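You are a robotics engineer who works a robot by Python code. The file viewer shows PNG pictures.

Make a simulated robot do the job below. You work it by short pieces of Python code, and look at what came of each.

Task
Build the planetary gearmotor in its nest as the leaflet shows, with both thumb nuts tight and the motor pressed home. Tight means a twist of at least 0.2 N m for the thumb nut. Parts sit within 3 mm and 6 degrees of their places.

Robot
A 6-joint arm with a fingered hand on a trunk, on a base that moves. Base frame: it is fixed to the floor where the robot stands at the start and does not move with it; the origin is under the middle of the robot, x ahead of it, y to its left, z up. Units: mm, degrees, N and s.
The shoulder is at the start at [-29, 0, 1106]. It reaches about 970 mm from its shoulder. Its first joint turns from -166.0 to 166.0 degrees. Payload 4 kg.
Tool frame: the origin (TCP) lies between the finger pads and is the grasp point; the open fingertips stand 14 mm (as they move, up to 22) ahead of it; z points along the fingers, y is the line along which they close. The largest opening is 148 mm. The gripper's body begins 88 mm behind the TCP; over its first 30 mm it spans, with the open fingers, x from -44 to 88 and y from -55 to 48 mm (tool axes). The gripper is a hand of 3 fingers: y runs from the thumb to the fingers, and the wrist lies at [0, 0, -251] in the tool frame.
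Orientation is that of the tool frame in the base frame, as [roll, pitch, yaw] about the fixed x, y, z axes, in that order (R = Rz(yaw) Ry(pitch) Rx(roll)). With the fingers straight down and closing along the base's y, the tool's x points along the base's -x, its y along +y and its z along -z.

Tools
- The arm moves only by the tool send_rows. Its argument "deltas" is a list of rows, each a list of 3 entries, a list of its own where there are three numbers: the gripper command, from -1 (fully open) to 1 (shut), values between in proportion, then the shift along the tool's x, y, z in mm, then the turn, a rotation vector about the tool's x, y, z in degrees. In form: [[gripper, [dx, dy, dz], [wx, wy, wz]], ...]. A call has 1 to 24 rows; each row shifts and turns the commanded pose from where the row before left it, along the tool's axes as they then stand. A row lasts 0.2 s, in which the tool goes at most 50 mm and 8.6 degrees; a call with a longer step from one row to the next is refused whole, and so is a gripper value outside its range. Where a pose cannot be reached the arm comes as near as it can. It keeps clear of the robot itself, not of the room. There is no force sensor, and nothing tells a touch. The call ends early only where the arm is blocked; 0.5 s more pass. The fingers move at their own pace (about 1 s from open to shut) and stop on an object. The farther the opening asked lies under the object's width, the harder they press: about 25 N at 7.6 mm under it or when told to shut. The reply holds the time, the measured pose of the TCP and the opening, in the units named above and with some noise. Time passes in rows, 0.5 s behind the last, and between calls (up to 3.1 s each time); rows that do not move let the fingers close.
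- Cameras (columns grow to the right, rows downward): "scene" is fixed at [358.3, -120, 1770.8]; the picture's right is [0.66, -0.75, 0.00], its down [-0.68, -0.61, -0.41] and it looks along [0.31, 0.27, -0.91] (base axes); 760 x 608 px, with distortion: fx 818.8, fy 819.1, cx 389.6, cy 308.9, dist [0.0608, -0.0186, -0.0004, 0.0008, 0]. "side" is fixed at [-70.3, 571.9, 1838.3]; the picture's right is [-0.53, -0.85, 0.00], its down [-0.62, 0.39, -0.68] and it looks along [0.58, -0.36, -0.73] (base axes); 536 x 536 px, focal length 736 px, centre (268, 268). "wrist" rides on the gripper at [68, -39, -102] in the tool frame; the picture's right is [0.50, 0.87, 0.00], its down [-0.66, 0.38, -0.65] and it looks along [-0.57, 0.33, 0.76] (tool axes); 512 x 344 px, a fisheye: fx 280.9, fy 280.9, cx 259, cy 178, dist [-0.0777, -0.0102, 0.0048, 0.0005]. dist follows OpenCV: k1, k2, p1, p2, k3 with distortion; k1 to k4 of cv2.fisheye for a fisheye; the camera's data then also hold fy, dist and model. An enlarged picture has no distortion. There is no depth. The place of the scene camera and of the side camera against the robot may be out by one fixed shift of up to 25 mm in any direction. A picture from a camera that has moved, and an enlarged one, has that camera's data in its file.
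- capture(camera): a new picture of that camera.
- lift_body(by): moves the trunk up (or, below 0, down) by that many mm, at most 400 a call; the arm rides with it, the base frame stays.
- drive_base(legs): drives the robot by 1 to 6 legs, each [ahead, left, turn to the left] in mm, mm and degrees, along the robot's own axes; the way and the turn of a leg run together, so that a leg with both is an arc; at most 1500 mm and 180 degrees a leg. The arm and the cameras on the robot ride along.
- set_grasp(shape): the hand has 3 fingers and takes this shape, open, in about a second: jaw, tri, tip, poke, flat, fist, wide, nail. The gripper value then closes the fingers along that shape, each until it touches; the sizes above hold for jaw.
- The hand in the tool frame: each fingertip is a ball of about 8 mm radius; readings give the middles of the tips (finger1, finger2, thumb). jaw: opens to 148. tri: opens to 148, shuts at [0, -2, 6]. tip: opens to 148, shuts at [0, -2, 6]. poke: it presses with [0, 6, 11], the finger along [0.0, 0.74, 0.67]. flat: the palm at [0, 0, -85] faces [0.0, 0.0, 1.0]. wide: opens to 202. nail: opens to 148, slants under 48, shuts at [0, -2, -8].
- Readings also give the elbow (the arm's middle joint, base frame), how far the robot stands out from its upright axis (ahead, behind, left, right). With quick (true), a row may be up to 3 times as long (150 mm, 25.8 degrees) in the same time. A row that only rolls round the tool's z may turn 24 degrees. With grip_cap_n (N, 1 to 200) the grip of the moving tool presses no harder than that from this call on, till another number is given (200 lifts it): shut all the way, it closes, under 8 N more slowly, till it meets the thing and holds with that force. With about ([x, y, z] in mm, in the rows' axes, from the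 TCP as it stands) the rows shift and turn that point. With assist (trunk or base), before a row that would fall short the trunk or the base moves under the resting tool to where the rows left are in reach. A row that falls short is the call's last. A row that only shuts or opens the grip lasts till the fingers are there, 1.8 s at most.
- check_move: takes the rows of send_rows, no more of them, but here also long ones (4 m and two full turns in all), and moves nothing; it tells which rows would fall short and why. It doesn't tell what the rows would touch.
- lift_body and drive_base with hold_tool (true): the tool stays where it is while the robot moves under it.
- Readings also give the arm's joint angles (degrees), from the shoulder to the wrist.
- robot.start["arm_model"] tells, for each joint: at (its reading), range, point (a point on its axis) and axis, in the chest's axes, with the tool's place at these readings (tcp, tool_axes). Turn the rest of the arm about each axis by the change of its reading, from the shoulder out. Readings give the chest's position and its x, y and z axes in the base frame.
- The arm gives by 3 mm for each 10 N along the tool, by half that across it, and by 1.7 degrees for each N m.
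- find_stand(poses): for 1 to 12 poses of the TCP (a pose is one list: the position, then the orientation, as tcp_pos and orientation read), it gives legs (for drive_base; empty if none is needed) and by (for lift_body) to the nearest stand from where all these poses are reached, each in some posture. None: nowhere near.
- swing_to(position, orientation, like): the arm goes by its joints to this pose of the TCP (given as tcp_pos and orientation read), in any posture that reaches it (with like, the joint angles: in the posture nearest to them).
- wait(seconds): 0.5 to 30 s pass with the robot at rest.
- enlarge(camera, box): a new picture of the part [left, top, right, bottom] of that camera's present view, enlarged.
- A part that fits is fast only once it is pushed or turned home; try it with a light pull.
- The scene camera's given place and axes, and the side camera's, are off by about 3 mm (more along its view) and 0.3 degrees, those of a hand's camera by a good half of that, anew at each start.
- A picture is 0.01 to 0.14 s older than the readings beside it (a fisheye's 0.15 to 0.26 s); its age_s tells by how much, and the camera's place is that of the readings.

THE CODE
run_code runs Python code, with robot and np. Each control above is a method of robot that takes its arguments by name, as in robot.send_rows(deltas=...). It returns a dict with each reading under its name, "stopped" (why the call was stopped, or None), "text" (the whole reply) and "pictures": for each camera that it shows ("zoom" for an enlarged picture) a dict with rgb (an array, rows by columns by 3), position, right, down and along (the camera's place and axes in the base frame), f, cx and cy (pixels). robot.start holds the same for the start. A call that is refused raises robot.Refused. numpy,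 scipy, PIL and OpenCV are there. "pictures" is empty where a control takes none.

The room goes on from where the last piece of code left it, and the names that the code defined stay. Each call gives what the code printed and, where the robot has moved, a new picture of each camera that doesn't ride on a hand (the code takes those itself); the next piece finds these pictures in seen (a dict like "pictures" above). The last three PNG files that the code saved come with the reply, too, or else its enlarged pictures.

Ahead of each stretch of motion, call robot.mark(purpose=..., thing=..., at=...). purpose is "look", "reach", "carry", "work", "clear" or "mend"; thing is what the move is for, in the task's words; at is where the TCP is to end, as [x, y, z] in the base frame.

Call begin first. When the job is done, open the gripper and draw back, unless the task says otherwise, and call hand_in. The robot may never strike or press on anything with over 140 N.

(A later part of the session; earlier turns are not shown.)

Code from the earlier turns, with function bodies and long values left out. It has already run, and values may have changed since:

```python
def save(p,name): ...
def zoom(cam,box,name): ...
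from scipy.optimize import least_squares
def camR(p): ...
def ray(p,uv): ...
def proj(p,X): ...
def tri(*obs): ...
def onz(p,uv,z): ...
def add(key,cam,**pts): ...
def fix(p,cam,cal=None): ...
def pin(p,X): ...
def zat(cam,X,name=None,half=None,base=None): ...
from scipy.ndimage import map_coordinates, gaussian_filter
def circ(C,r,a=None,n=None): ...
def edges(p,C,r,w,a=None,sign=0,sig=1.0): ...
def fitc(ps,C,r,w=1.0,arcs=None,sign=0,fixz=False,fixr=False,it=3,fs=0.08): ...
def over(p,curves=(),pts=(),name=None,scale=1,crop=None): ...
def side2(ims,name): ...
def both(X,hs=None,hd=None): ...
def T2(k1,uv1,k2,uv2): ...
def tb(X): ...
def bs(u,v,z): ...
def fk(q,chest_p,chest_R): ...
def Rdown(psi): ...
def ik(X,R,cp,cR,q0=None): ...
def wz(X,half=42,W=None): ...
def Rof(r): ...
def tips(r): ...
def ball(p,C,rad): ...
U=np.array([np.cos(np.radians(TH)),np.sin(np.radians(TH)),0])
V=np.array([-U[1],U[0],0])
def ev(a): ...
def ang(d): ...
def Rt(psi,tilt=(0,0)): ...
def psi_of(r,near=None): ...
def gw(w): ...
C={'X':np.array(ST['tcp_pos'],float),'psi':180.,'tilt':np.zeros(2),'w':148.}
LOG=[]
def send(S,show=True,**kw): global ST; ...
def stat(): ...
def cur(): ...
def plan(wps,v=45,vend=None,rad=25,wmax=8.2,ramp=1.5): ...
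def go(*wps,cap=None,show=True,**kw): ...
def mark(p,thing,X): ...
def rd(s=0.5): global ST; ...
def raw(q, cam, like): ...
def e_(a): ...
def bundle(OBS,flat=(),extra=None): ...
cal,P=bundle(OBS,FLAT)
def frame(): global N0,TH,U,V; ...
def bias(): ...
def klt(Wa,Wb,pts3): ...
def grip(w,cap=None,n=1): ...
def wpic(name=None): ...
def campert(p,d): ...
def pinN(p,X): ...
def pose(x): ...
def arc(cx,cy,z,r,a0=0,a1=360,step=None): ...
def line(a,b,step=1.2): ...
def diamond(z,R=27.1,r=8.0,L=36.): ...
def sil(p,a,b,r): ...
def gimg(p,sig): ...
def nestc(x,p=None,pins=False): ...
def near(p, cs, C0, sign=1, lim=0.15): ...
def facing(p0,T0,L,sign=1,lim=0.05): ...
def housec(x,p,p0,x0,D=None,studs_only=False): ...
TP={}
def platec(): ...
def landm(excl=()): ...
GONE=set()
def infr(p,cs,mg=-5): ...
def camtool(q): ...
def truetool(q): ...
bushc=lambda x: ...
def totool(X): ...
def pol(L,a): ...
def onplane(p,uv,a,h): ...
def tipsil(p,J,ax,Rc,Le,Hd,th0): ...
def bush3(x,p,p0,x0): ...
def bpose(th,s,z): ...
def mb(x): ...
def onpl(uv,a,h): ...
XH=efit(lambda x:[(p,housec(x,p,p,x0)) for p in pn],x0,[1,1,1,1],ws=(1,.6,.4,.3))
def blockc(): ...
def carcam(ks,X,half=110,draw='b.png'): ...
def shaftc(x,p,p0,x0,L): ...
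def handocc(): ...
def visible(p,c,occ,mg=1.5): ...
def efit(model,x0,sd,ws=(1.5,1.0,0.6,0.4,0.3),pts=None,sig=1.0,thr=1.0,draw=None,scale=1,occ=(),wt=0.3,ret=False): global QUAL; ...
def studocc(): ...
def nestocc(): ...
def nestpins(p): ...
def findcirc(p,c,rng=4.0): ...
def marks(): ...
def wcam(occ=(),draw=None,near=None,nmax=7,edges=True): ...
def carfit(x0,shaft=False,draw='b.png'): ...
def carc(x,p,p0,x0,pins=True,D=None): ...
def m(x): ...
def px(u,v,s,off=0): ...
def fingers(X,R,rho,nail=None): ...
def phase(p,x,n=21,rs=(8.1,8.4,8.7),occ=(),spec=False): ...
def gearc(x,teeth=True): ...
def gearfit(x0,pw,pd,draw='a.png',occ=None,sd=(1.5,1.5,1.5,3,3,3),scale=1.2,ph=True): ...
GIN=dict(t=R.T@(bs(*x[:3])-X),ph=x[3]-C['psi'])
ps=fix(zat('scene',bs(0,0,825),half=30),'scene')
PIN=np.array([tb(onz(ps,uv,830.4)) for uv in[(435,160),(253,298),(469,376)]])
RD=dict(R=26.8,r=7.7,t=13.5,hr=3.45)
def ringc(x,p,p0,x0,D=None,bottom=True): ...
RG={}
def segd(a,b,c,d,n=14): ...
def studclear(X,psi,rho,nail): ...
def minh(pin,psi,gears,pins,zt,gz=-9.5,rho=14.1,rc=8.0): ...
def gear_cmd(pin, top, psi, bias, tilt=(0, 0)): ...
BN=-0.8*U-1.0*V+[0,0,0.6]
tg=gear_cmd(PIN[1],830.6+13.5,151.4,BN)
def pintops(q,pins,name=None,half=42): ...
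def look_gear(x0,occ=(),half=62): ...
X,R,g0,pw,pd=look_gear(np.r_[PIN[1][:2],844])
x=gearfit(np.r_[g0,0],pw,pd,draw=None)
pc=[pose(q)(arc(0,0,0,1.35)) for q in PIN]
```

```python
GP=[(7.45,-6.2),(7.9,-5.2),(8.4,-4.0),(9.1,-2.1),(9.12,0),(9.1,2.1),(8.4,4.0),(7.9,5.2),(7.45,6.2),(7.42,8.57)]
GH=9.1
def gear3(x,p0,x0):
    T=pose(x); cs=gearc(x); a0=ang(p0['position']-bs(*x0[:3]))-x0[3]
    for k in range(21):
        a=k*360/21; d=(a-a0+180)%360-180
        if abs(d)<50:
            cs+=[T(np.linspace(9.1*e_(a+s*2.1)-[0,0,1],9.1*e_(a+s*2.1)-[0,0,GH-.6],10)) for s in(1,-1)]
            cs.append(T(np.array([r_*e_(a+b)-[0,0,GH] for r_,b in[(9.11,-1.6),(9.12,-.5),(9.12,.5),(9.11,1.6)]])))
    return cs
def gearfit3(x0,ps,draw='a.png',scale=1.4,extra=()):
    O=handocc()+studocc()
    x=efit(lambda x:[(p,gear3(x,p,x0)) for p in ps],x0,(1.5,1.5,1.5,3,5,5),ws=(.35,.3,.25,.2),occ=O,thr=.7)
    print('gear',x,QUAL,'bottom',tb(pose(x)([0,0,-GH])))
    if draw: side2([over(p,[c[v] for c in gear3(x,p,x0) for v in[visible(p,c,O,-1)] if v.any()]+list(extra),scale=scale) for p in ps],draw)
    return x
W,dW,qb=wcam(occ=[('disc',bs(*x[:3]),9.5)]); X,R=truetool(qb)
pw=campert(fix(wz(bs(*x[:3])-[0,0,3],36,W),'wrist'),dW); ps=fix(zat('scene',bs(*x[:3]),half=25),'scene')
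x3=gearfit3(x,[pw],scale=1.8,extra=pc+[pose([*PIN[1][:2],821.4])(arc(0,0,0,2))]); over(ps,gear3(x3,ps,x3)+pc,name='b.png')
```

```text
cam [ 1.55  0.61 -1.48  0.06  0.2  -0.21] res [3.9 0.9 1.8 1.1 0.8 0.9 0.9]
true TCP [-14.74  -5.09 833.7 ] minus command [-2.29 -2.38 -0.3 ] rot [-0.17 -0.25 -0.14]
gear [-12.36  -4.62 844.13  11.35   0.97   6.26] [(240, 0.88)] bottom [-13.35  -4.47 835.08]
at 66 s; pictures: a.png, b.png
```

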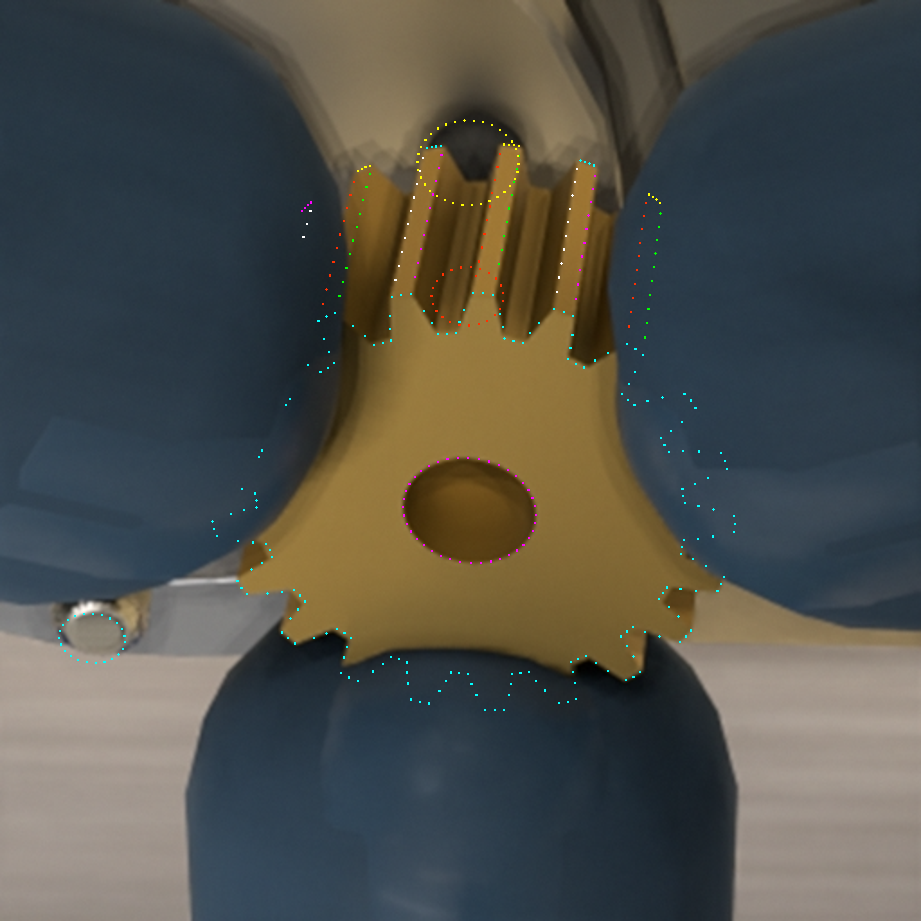

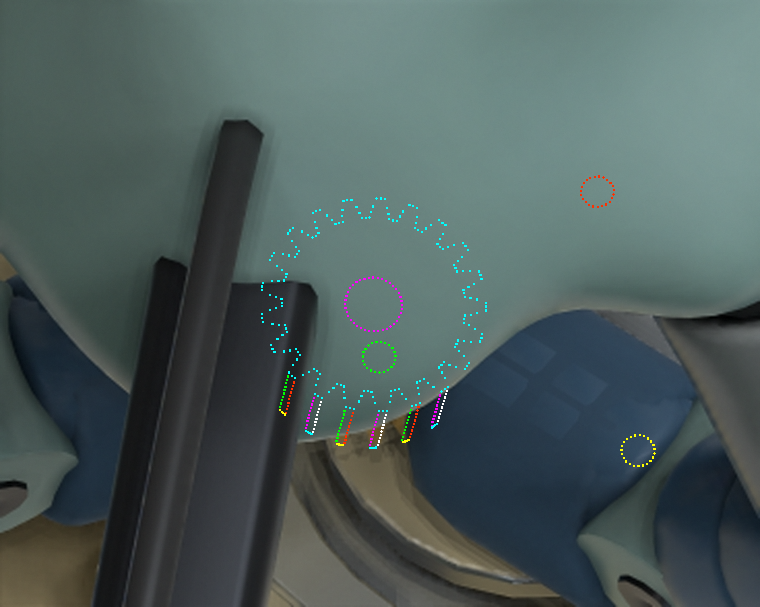

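```python
d=(pw['position']-bs(*x3[:3]));d/=np.linalg.norm(d); dd=np.array([d@U,d@V,d[2],0,0,0]); print(dd)
ps=fix(zat('scene',bs(*x3[:3])-[0,0,12],half=12),'scene'); pd=fix(zat('side',bs(*x3[:3])-[0,0,5],half=12),'side')
def bot(x): return [pose(x)(np.array([r_*e_(k*360/21+a)-[0,0,GH] for k in range(21) for r_,a in GP]))]
def br(p,g=1.8):
    q=dict(p); q['rgb']=np.clip(255*(p['rgb']/255.)**0.75*g*0.8,0,255).astype(np.uint8); return q
side2([over(br(ps),bot(x3)+bot(x3-dd),crop=(200,230,600,500),scale=2),over(br(pd),bot(x3)+bot(x3-dd)+gearc(x3)[1:],crop=(60,150,330,420),scale=2)],'a.png')
```

```text
[ 0.01 -0.63  0.77  0.    0.    0.  ]
at 66 s; pictures: a.png
```

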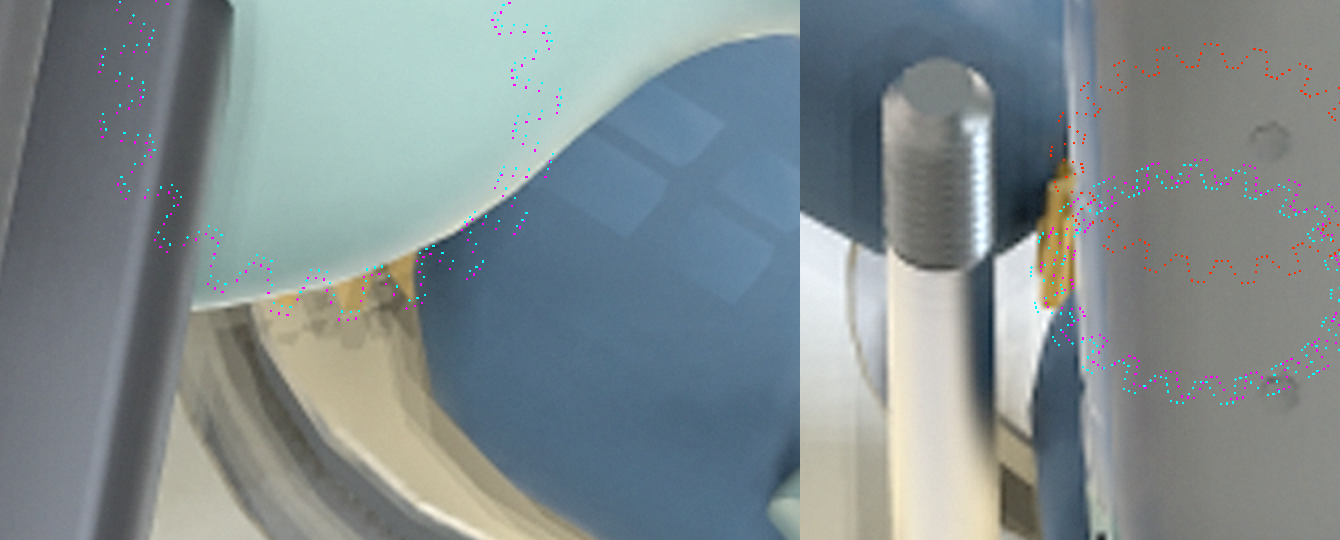

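```python
def place(p,target,du=0,dv=0,dpsi=0):
    """waypoint that takes the held point p (table coords) to target, tilting about u, v and turning"""
    t=C['tilt']+(du*U+dv*V)[:2]; psi=C['psi']+dpsi; Rd=Rt(psi,t)@Rt(C['psi'],C['tilt']).T
    return {'X':bs(*target)+Rd@(C['X']-bs(*p)),'tilt':t,'psi':psi}
go(dict(place([-13.35,-4.28,834.85],[-12.3,-3.9,832.0],du=-0.7,dv=-4,dpsi=1),v=2))
def held_gear(xp,draw='a.png',extra=(),side=True,scale=1.5):
    W,dW,qb=wcam(occ=[('disc',bs(*xp[:3]),9.5)]); X,R=truetool(qb)
    pw=campert(fix(wz(bs(*xp[:3])-[0,0,3],38,W),'wrist'),dW); ps=[pw]
    O=handocc()+studocc(); x0=np.array(xp,float)
    if side:
        pd=fix(zat('side',bs(*xp[:3])-[0,0,4],half=18),'side')
        if visible(pd,pose(x0)(arc(0,0,0,2.3)),O,0).mean()>0.7: ps.append(pd)
    obs=[(p,pinN(p,c).mean(0)+findcirc(p,c,2.5)[0]) for p in ps for c in[pose(x0)(arc(0,0,0,2.3))]]
    x0[:3]=least_squares(lambda y:np.concatenate([(pinN(p,bs(*y)[None])[0]-uv)/2 for p,uv in obs]+[(y-x0[:3])/[1.5,1.5,0.7]]),x0[:3]).x
    x0[3]=phase(pw,x0,occ=O)[0]
    x=efit(lambda x:[(p,gearc(x)) for p in ps],x0,(1.5,1.5,1.5,3,4,4),ws=(.6,.5,.4,.3,.25),occ=O)
    x=gearfit3(x,ps,draw=draw,scale=scale,extra=extra); print('in tool',R.T@(bs(*x[:3])-X))
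    return x,ps
pc=[pose(q)(arc(0,0,0,1.35)) for q in PIN]+[pose([*q[:2],q[2]-9])(arc(0,0,0,2)) for q in PIN]
x,ps=held_gear([-12,-3.9,841.1,12,0.3,2.2],extra=pc)
```

```text
t=66.9 tb=[-11.86  -2.93 831.2 ] psi=152.3 err(uvz)=[-0.49 -0.6   0.01] rot=[ 0.09  0.03 -0.06] w=13.4 q6=-63.4 tips=[[12.6, 6.1, -9.2], [-12.2, 5.2, -7.8], [1.1, -15.3, -7.9]]
cam [ 0.44 -1.4  -1.2   0.91  0.39 -0.02] res [3.1 1.  1.3 0.8 0.9 1.5 0.1]
true TCP [-12.89  -4.42 830.2 ] minus command [-1.52 -2.1  -0.99] rot [ 0.06  0.94 -0.13]
gear [-11.15  -3.98 840.27  13.89  -0.72   1.64] [(230, 0.88)] bottom [-11.41  -4.09 831.18]
in tool [-1.35 -1.85 -9.97]
at 67 s; pictures: scene, side, a.png
```

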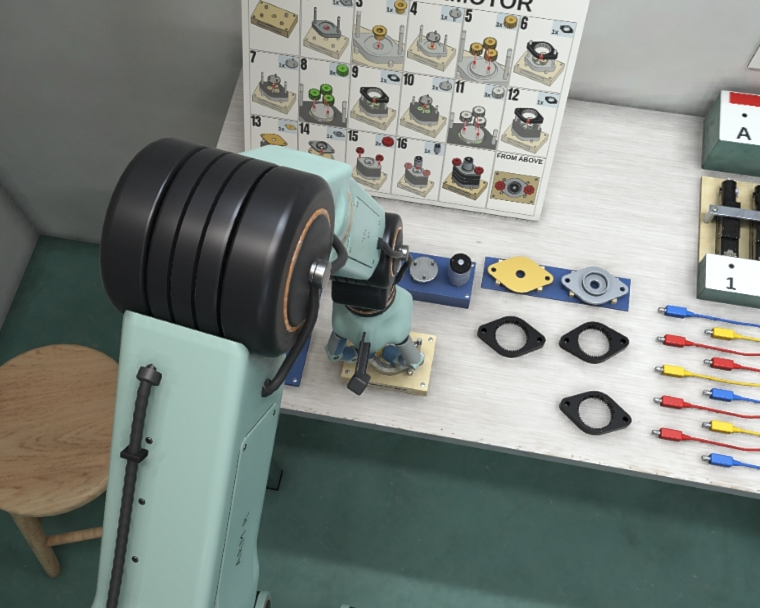

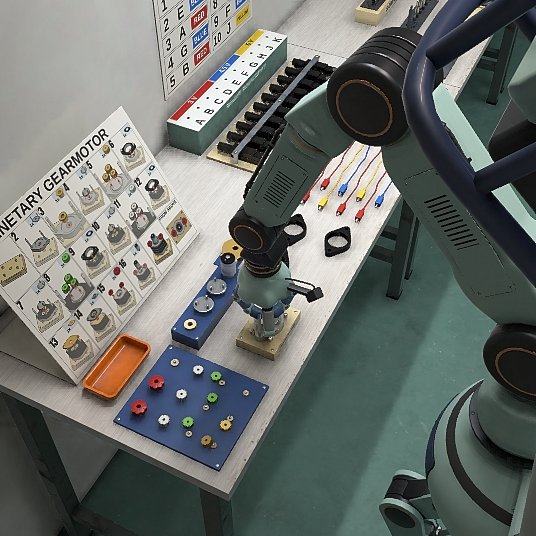

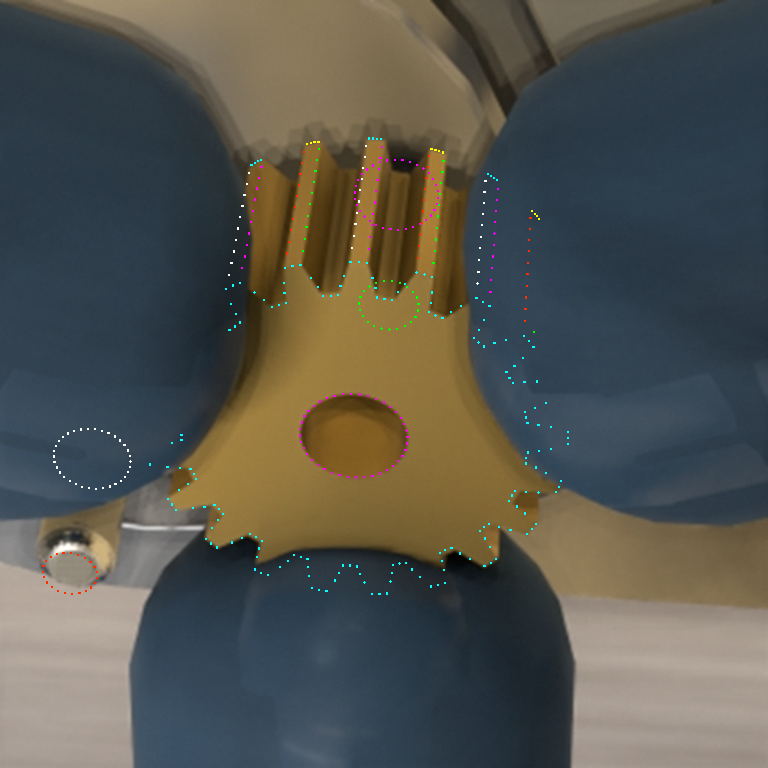

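```python
rd(0.6); x,ps=held_gear(x,extra=pc)
```

```text
t=67.5 tb=[-11.64  -2.94 831.4 ] psi=152.3 err(uvz)=[-0.27 -0.62  0.21] rot=[ 0.09  0.03 -0.06] w=13.4 q6=-63.4 tips=[[12.6, 6.1, -9.2], [-12.2, 5.2, -7.8], [1.1, -15.3, -7.9]]
cam [ 0.35  0.63 -1.39  0.19  0.12 -0.15] res [3.3 1.  1.4 0.9 1.  1.  0.1]
true TCP [-12.91  -3.77 830.07] minus command [-1.55 -1.44 -1.13] rot [-0.05  0.18 -0.3 ]
gear [-11.35  -3.36 840.24  13.84  -0.65   1.09] [(233, 0.9)] bottom [-11.53  -3.47 831.15]
in tool [ -1.28  -1.85 -10.06]
at 68 s; pictures: scene, side, a.png
```

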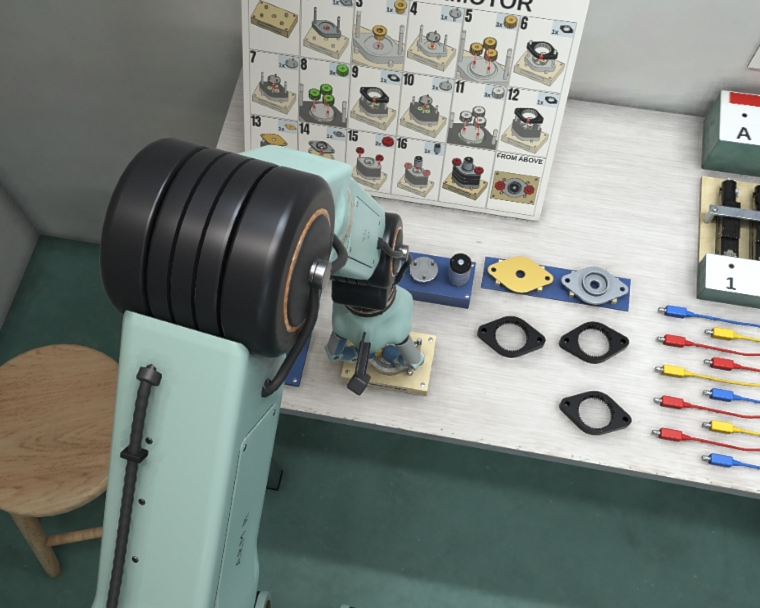

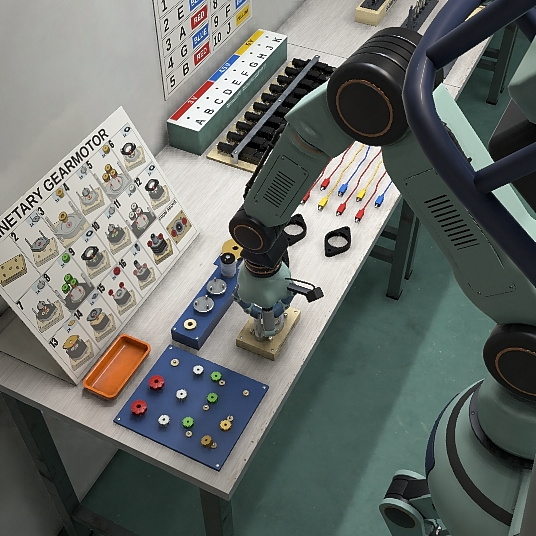

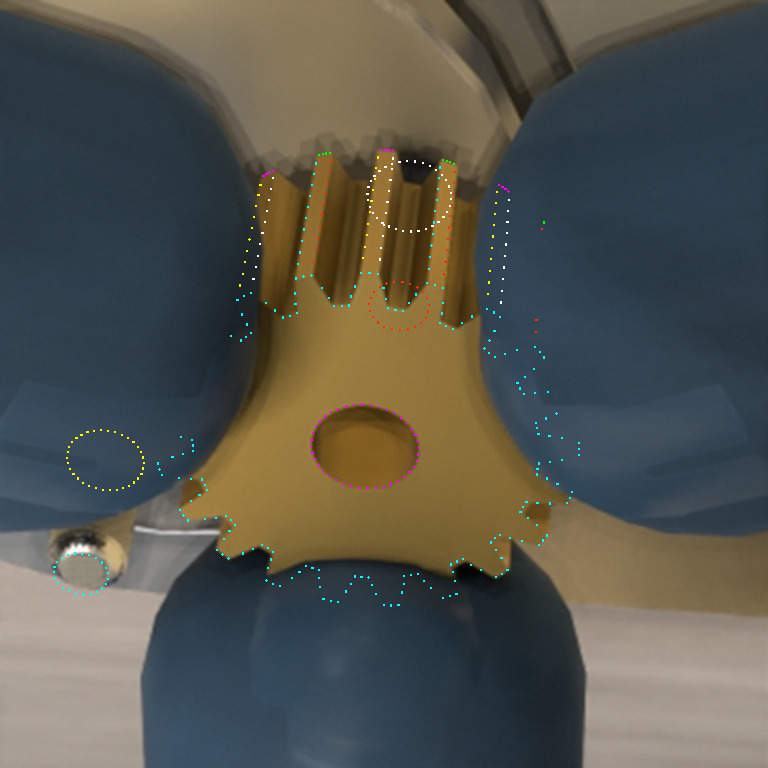

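```python
b=tb(pose(x)([0,0,-GH])); w1=place(b,[-12.3,-3.9,b[2]]); 
s0=cur(); s1=s0.copy(); s1[:3]=w1['X']; S=[s1,s1]+[s1-np.r_[0,0,d,0,0,0,0] for d in(1.0,2.3,3.55)]
send(S); rd(0.5)
x,ps=held_gear(x+[-.75,-.45,-3.55,0,0,0],extra=pc)
```

```text
t=68.8 tb=[-12.03  -3.41 828.2 ] psi=152.3 err(uvz)=[ 0.11 -0.65  0.56] rot=[ 0.09  0.03 -0.06] w=13.4 q6=-63.3 tips=[[12.6, 6.1, -9.2], [-12.2, 5.2, -7.8], [1.1, -15.3, -7.9]]
t=69.3 tb=[-12.12  -3.35 828.1 ] psi=152.3 err(uvz)=[ 0.02 -0.6   0.46] rot=[ 0.09  0.03 -0.06] w=13.4 q6=-63.3 tips=[[13.0, 6.6, -9.2], [-12.2, 5.2, -7.8], [-0.9, -15.1, -9.2]]
cam [ 1.36  0.5  -2.45 -0.07  0.13 -0.11] res [ 1.2  9.5  0.8  1.2  0.3  1.  19. ]
true TCP [-12.53  -3.91 828.36] minus command [-0.39 -1.15  0.71] rot [-0.17  0.13 -0.28]
gear [-11.33  -3.34 838.64  13.5   -1.09   0.51] [(261, 0.85)] bottom [-11.42  -3.51 829.54]
in tool [ -1.25  -1.47 -10.19]
at 69 s; pictures: scene, side, a.png
```

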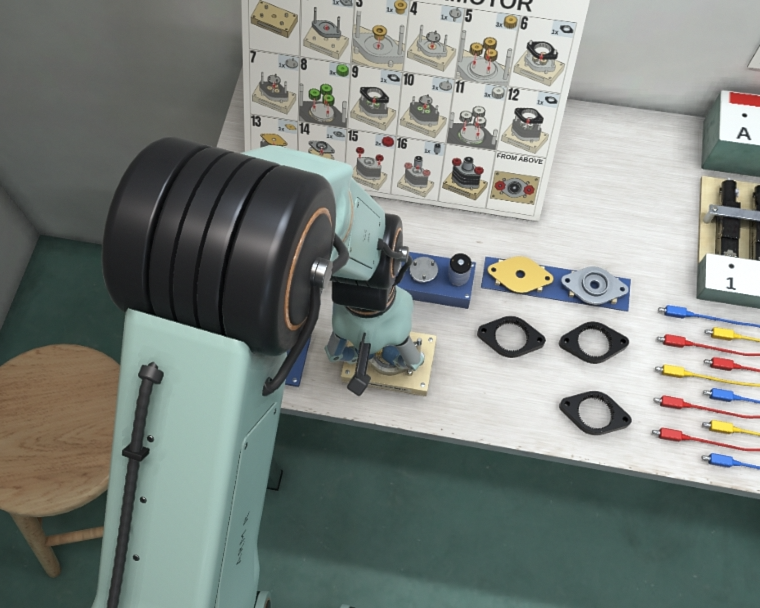

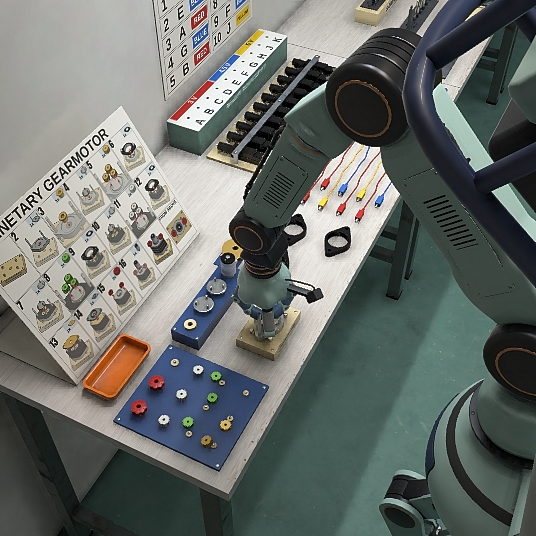

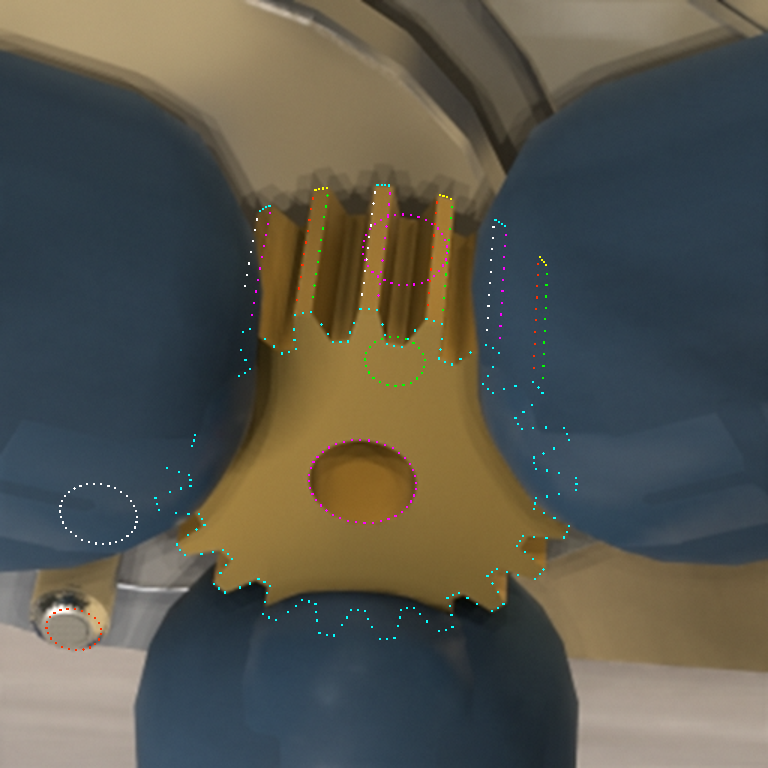

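```python
s0=cur(); s1=s0.copy(); s1[:3]+=-0.85*U-0.25*V+[0,0,1.8]; s2=s1.copy(); s2[2]-=1.0; s3=s1.copy(); s3[2]-=2.2
send([s1,s1,s2,s3],show=False); rd(0.5)
x,ps=held_gear(x+[-.75,-.3,-1.5,0,0,0],extra=pc)
```

```text
t=70.9 tb=[-13.5   -5.44 827.2 ] psi=152.3 err(uvz)=[-0.51 -2.43 -0.04] rot=[ 0.09  0.03 -0.06] w=13.4 q6=-62.9 tips=[[13.2, 7.3, -7.9], [-12.2, 5.2, -7.8], [-0.9, -15.1, -9.2]]
cam [ 1.12  0.23 -2.7   0.08  0.11 -0.21] res [3.3 0.7 1.1 0.7 1.2 0.8 0.2]
true TCP [-14.39  -5.   825.97] minus command [-1.4  -1.99 -1.27] rot [-0.04  0.18 -0.3 ]
gear [-13.32  -4.53 836.11  13.58  -0.54  -3.64] [(243, 0.89)] bottom [-12.74  -4.62 827.03]
in tool [ -1.11  -1.38 -10.05]
at 71 s; pictures: scene, side, a.png
```

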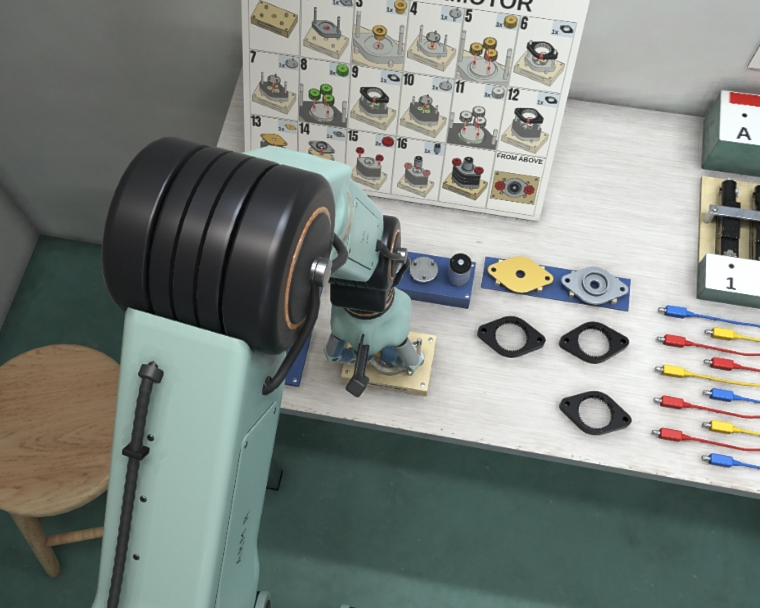

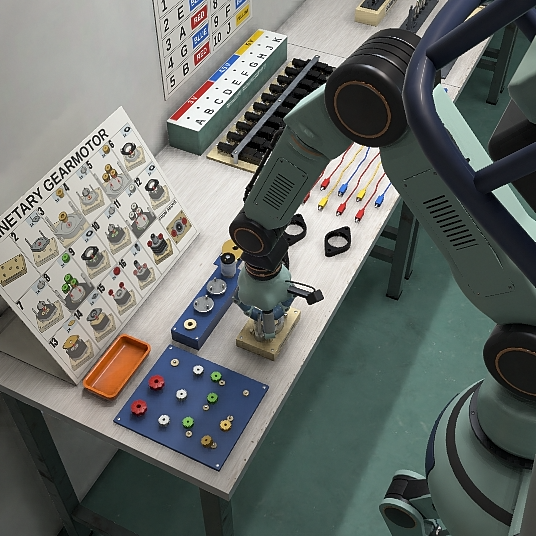

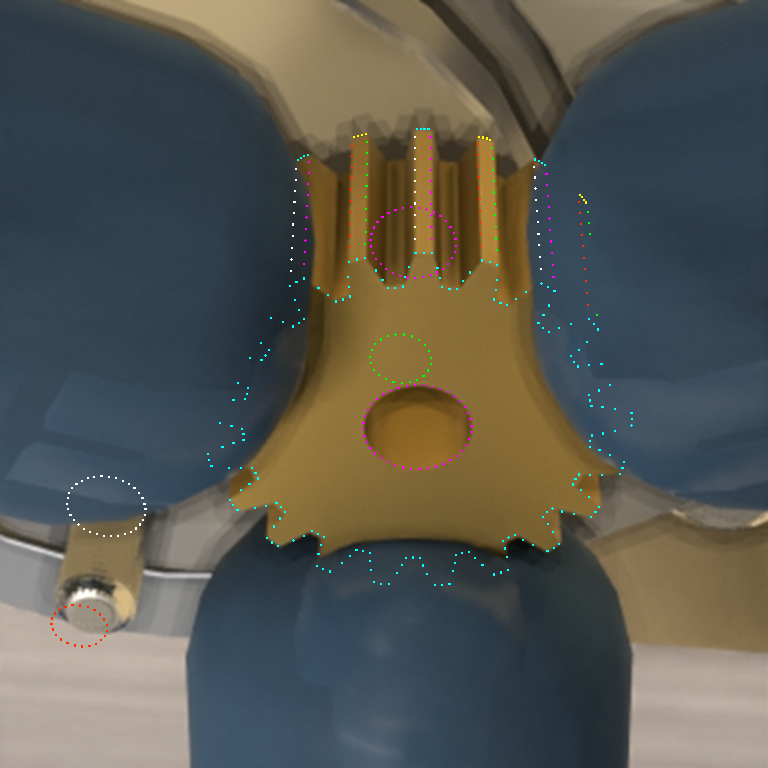

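```python
mark('clear','yellow planet gear',C['X']+[0,0,60])
s0=cur(); s1=s0.copy(); s1[6]=20; s2=s1.copy(); s2[6]=24; s2[2]+=2.5; s3=s2.copy(); s3[6]=27; s3[2]+=8
send([s1,s1,s2,s3]); 
W=wpic(); zat('wrist',bs(-5,0,828),'a.png',half=70,base=fix(W,'wrist'));
```

```text
t=72.5 tb=[-14.19  -3.5  839.4 ] psi=152.3 err(uvz)=[-1.21 -0.49  1.66] rot=[ 0.18 -0.02 -0.06] w=26.4 q6=-63.4 tips=[[19.1, 10.7, -7.6], [-19.1, 10.4, -7.6], [-0.4, -20.7, -8.3]]
at 73 s; pictures: scene, side, a.png
```

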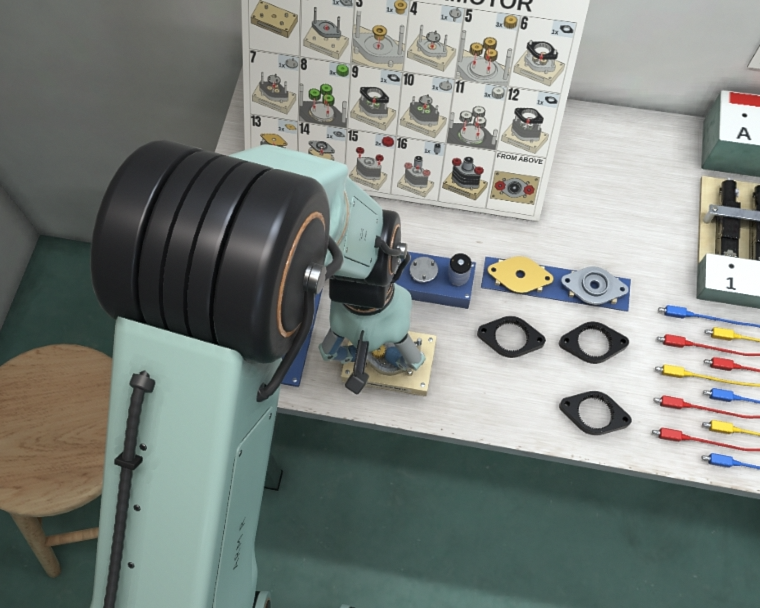

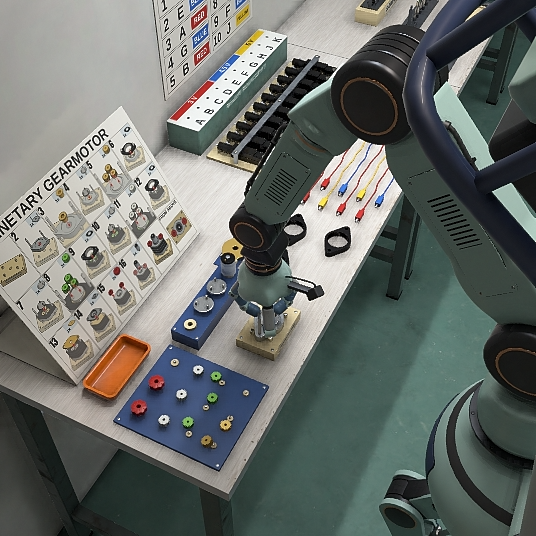

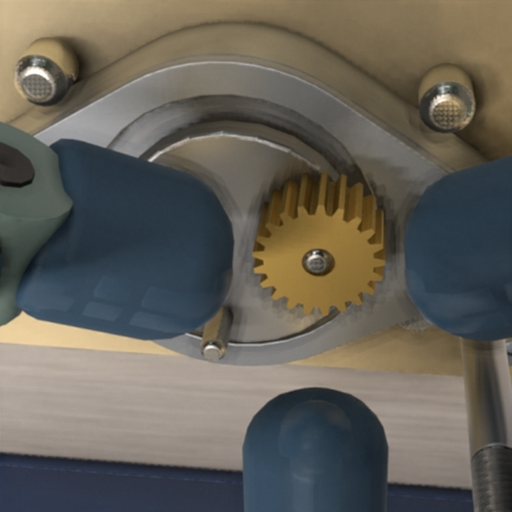

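```python
def traygear(n,cams=('side',)):
    ps=[fix(zat(c,bs(*TP[n]),half=20),c) for c in cams]; x0=np.r_[TP[n],0]; x0[3]=phase(ps[0],x0)[0]
    x=efit(lambda x:[(p,gearc(x)) for p in ps],x0,[1,1,.1,2],ws=(.6,.4,.3)); print(n,x,QUAL); return x
G0={n:traygear(n) for n in('y2','g1','g2','g3','w1','w2','w3')}
def choose(n,pick,placew,ph):
    best=None
    for a in np.arange(pick[0],pick[1]+.1,.5):
        for k in range(-12,13):
            b=a+ph-G0[n][3]+k*360/21; c=((a-np.mean(pick))/(pick[1]-pick[0]))**2+((b-np.mean(placew))/(placew[1]-placew[0]))**2
            if best is None or c<best[0]: best=(c,a,b)
    return best[1:]
print(choose('y2',(132,141),(146,158),13.5))
```

```text
y2 [-212.15  -27.55  796.64    8.83] [(251, 0.76)]
g1 [-234.47   29.84  796.38   15.67] [(251, 0.77)]
g2 [-176.08   17.46  796.28   14.98] [(251, 0.77)]
g3 [-135.73   33.17  796.29   11.45] [(251, 0.78)]
w1 [-250.58   65.3   800.46   13.17] [(251, 0.75)]
w2 [-195.61   65.21  800.28   17.11] [(251, 0.75)]
w3 [-140.49   65.18  800.26   17.2 ] [(251, 0.76)]
(np.float64(134.0), np.float64(155.81310234839205))
at 73 s; pictures: 382_zoom.png, 383_zoom.png, 384_zoom.png
```

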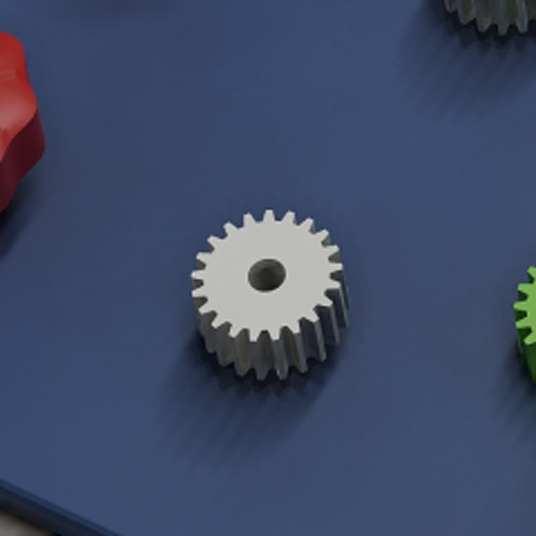

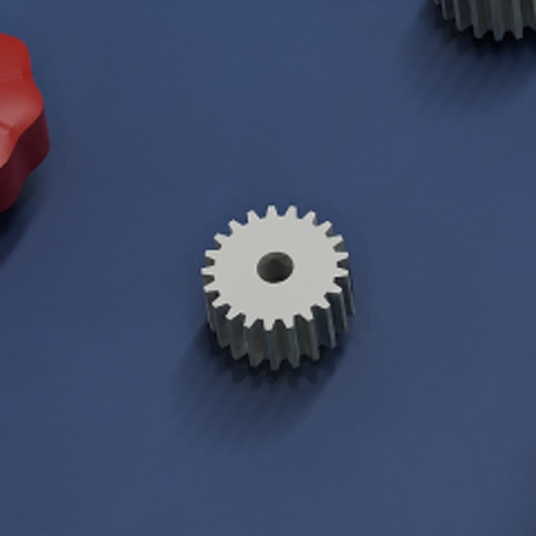

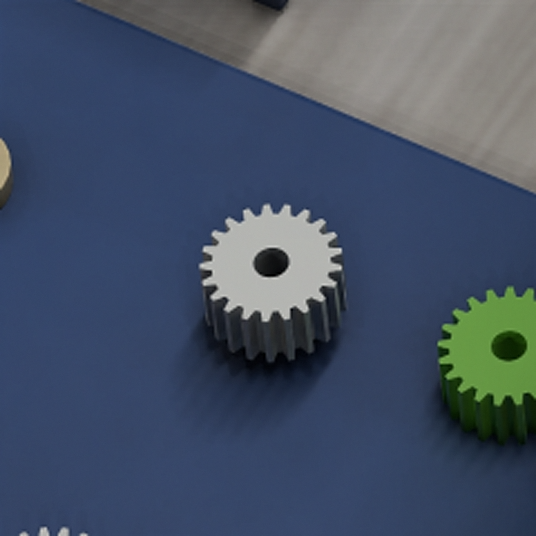

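```python
BT=-1.0*U-1.5*V+[0,0,-1.0]
def hover(n,psi,w=27,h=22,zs=893):
    g=bs(G0[n][0],G0[n][1],G0[n][2]-9.5)-BT
    mark('reach',{'y':'yellow','g':'green','w':'white'}[n[0]]+' planet gear',g)
    go({'z':zs,'v':30,'r':8,'tilt':C['tilt']*0.7},{'X':np.r_[g[:2],max(zs-25,860)],'psi':psi,'tilt':(0,0),'w':w,'v':42,'r':45},{'X':g+[0,0,h],'v':18},show=False); rd(0.5)
    W,dW,qb=wcam(); X,R=truetool(qb); return X,R,W,dW
def stage_state(zt,seated,draw='b.png',th0=None):
    """carrier pins and seated gears from the scene camera"""
    ps=fix(zat('scene',bs(0,0,zt-3),half=28),'scene'); out=[]; ph=[]; cs=[]
    for i,q in enumerate(PIN):
        q=np.r_[q[:2],zt]
        if i in seated:
            c=pose(q)(arc(0,0,0,2.3)); sh,_,_=findcirc(ps,c,1.5); x0=np.r_[tb(onz(ps,pinN(ps,c).mean(0)+sh,zt+.1)),0]; x0[3]=phase(ps,x0)[0]
            x=efit(lambda x:[(ps,gearc(x))],x0,[1,1,.01,2],ws=(.6,.4,.3)); out.append(np.r_[x[:2],zt]); ph.append((i,round(x[3],1),QUAL[0][1])); cs+=gearc(x)
        else:
            c=pose(q)(arc(0,0,0,1.35)); sh,_,_=findcirc(ps,c,1.5); out.append(tb(onz(ps,pinN(ps,c).mean(0)+sh,zt))); cs.append(pose(out[-1])(arc(0,0,0,1.35)))
    out=np.array(out); m=out.mean(0); th=np.degrees(np.arctan2(*(out-m)[:,[1,0]].T)); t0=np.mean((th-[0,120,240]-th[0]+180)%360-180)+th[0]
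    print('pins',out[:,:2].ravel(),'centre',m[:2],'r',np.linalg.norm(out-m,axis=1),'theta %.1f'%t0,'phases',ph,'mesh phase %.1f'%((-(33/21)*(t0-XH[3])+XH[3])%(360/21)))
    if draw: over(ps,cs,name=draw)
    return out
X,R,W,dW=hover('y2',134.5); wpic('a.png')
PIN=stage_state(830.4,[1])
```

```text
t=75.6 tb=[-211.76  -29.44  810.1 ] psi=134.5 err(uvz)=[-0.61 -3.39 -0.04] rot=[-0.07  0.21 -0.02] w=26.5 q6=-21.3 tips=[[19.1, 10.7, -7.6], [-19.1, 10.4, -7.6], [-0.2, -21.8, -8.1]]
cam [ 1.02  1.24 -1.06  0.17 -0.08  0.11] res [73.4  0.5  1.9  0.6  0.5  1.4  0.4]
true TCP [-213.16  -28.21  809.64] minus command [-2.01 -2.15 -0.51] rot [-0.09  0.27  0.14]
pins [  2.26  13.25 -12.94  -4.37   9.9   -8.27] centre [-0.26  0.2 ] r [13.29 13.48 13.23] theta 79.7 phases [(1, np.float64(13.3), 0.76)] mesh phase 11.6
at 76 s; pictures: scene, side, a.png, b.png
```

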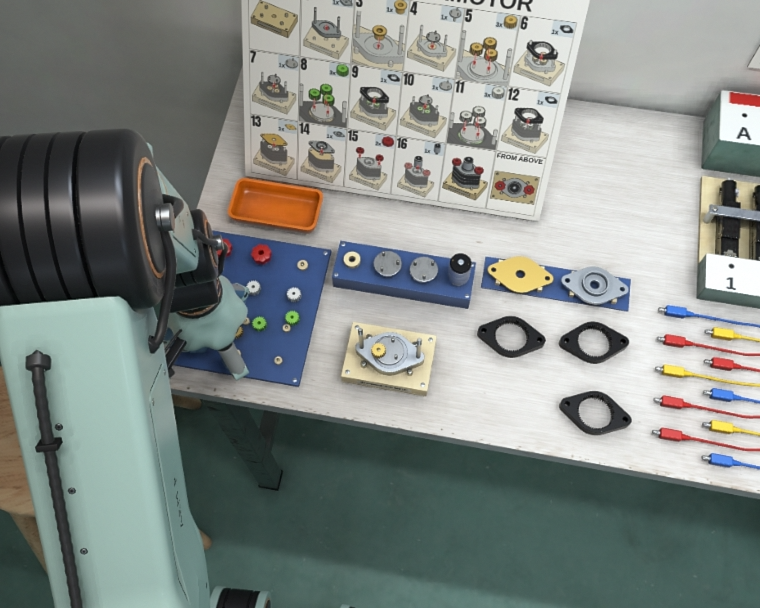

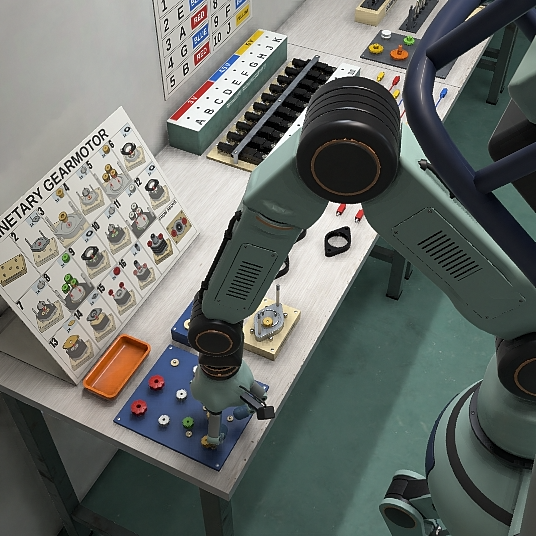

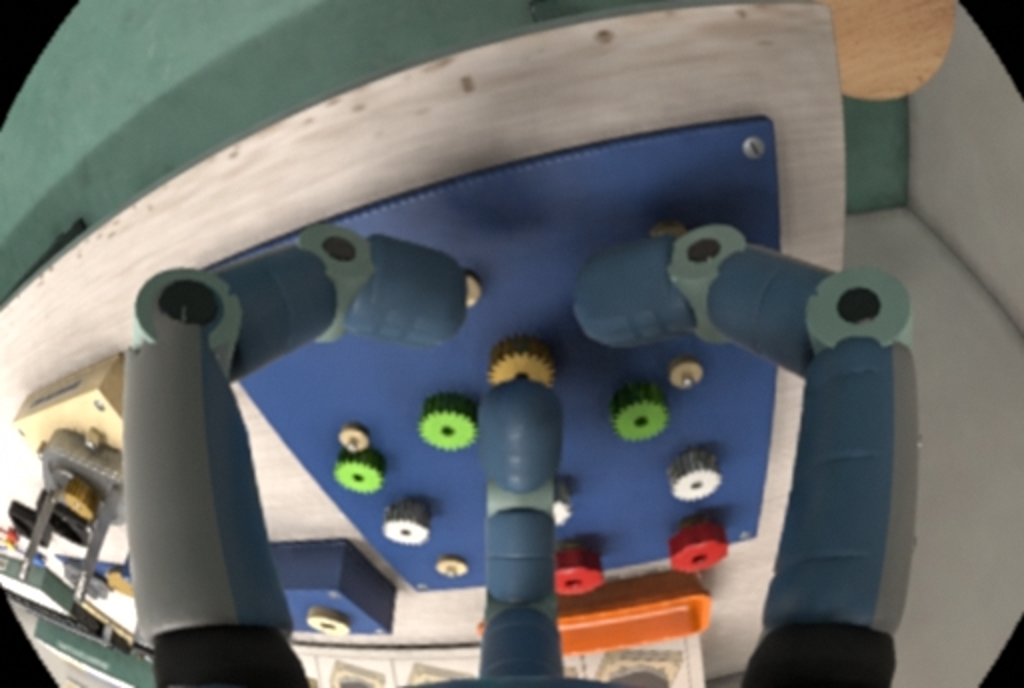

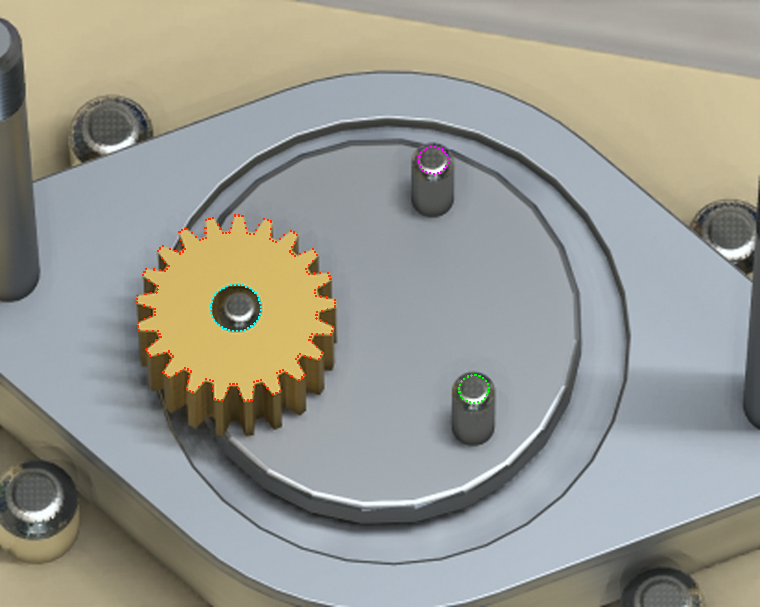

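```python
def pick(n,X,dz=-9.6,cap=4):
    R=Rt(C['psi'],C['tilt']); Xt=C['X']+(bs(*G0[n][:3])-R@np.array([-0.9,-0.9,dz])-X)
    go({'X':Xt+[0,0,13],'v':8,'r':3},{'X':Xt+[0,0,4],'v':8,'r':1},{'X':Xt,'v':3},show=False); grip(0,cap=cap)
    GONE.add(n); x,ps=held_gear(np.r_[G0[n][:4],0,0],scale=1.2); return x
x=pick('y2',X)
```

```text
t=79.1 tb=[-211.67  -25.64  790.7 ] psi=134.6 err(uvz)=[-0.26 -0.25  3.15] rot=[0.28 0.14 0.08] w=0.0 q6=-20.1 tips=[[6.4, 2.1, -6.6], [-5.8, 3.9, -9.6], [0.6, -7.1, -7.0]]
cam [ 0.46  2.52 -1.26  0.1  -0.15 -0.01] res [0.4 2.8 0.7 0.8 0.3]
true TCP [-213.11  -26.63  790.12] minus command [-1.69 -1.24  2.57] rot [0.35 0.21 0.12]
gear [-214.46  -30.21  795.76    1.84   -0.57   -1.33] [(100, 0.5)] bottom [-214.24  -30.3   786.67]
in tool [ 3.47 -1.56 -5.66]
at 79 s; pictures: scene, side, a.png
```

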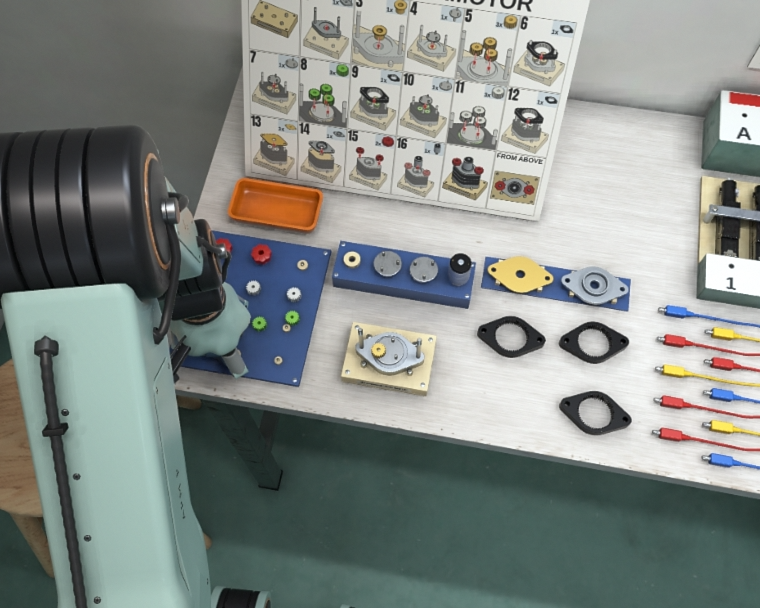

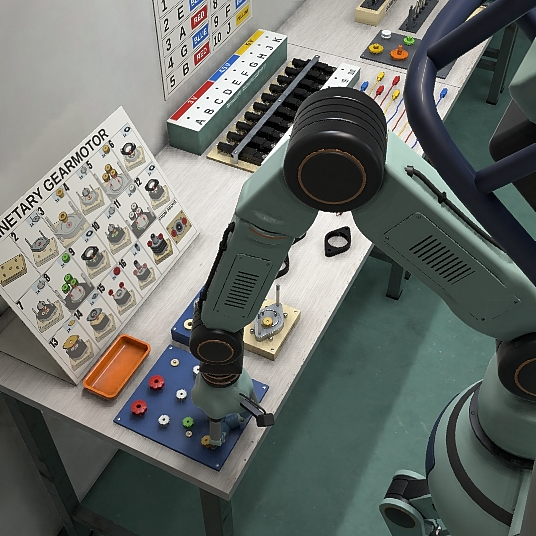

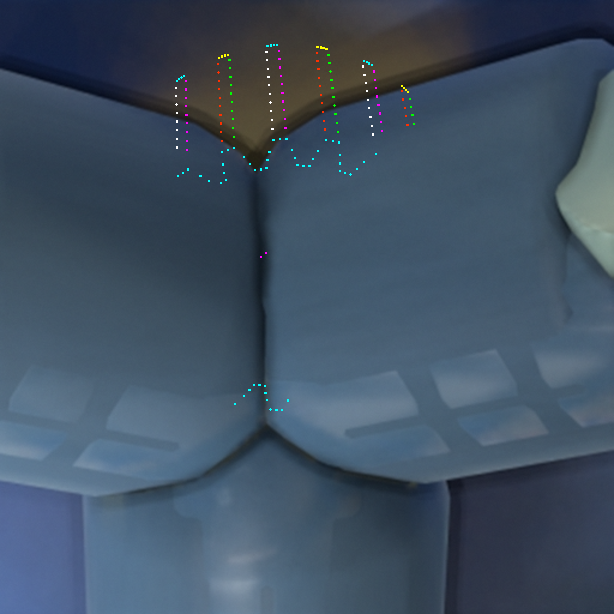

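```python
GONE.add('y2'); W=wpic('a.png'); zat('side',bs(*TP['y2']),'b.png'); print(LOG[-2][1]['text'])
```

```text
time: 77.3
tcp_pos: [520.7, 297.1, 792.0]
orientation: [179.6, 0.2, 165.9]
width: 27.3
shape: nail
fingertips: [[19.1, 10.7, -7.6], [-17.4, 9.4, -9.8], [-0.2, -21.8, -8.1]]
joint angles: [-16.1, 33.6, 0.0, 120.2, -7.7, 17.7, -20.1]
elbow: [436.0, 180.1, 1359.2]
joints allow a turn about the tool's z of: [190.0, -150.0]
trunk travel left (down, up): [-257.0, 60.0]
robot x, y, heading: [269.0, -4.6, 32.5]
stands out: [448.0, 289.0, 338.0, 260.0]
chest position: [217.0, -36.1, 1111.8]
chest axes: [[0.8346, 0.5306, -0.1483], [-0.5365, 0.8439, 0.0001], [0.1252, 0.0794, 0.9889]]
at 79 s; pictures: a.png, b.png
```

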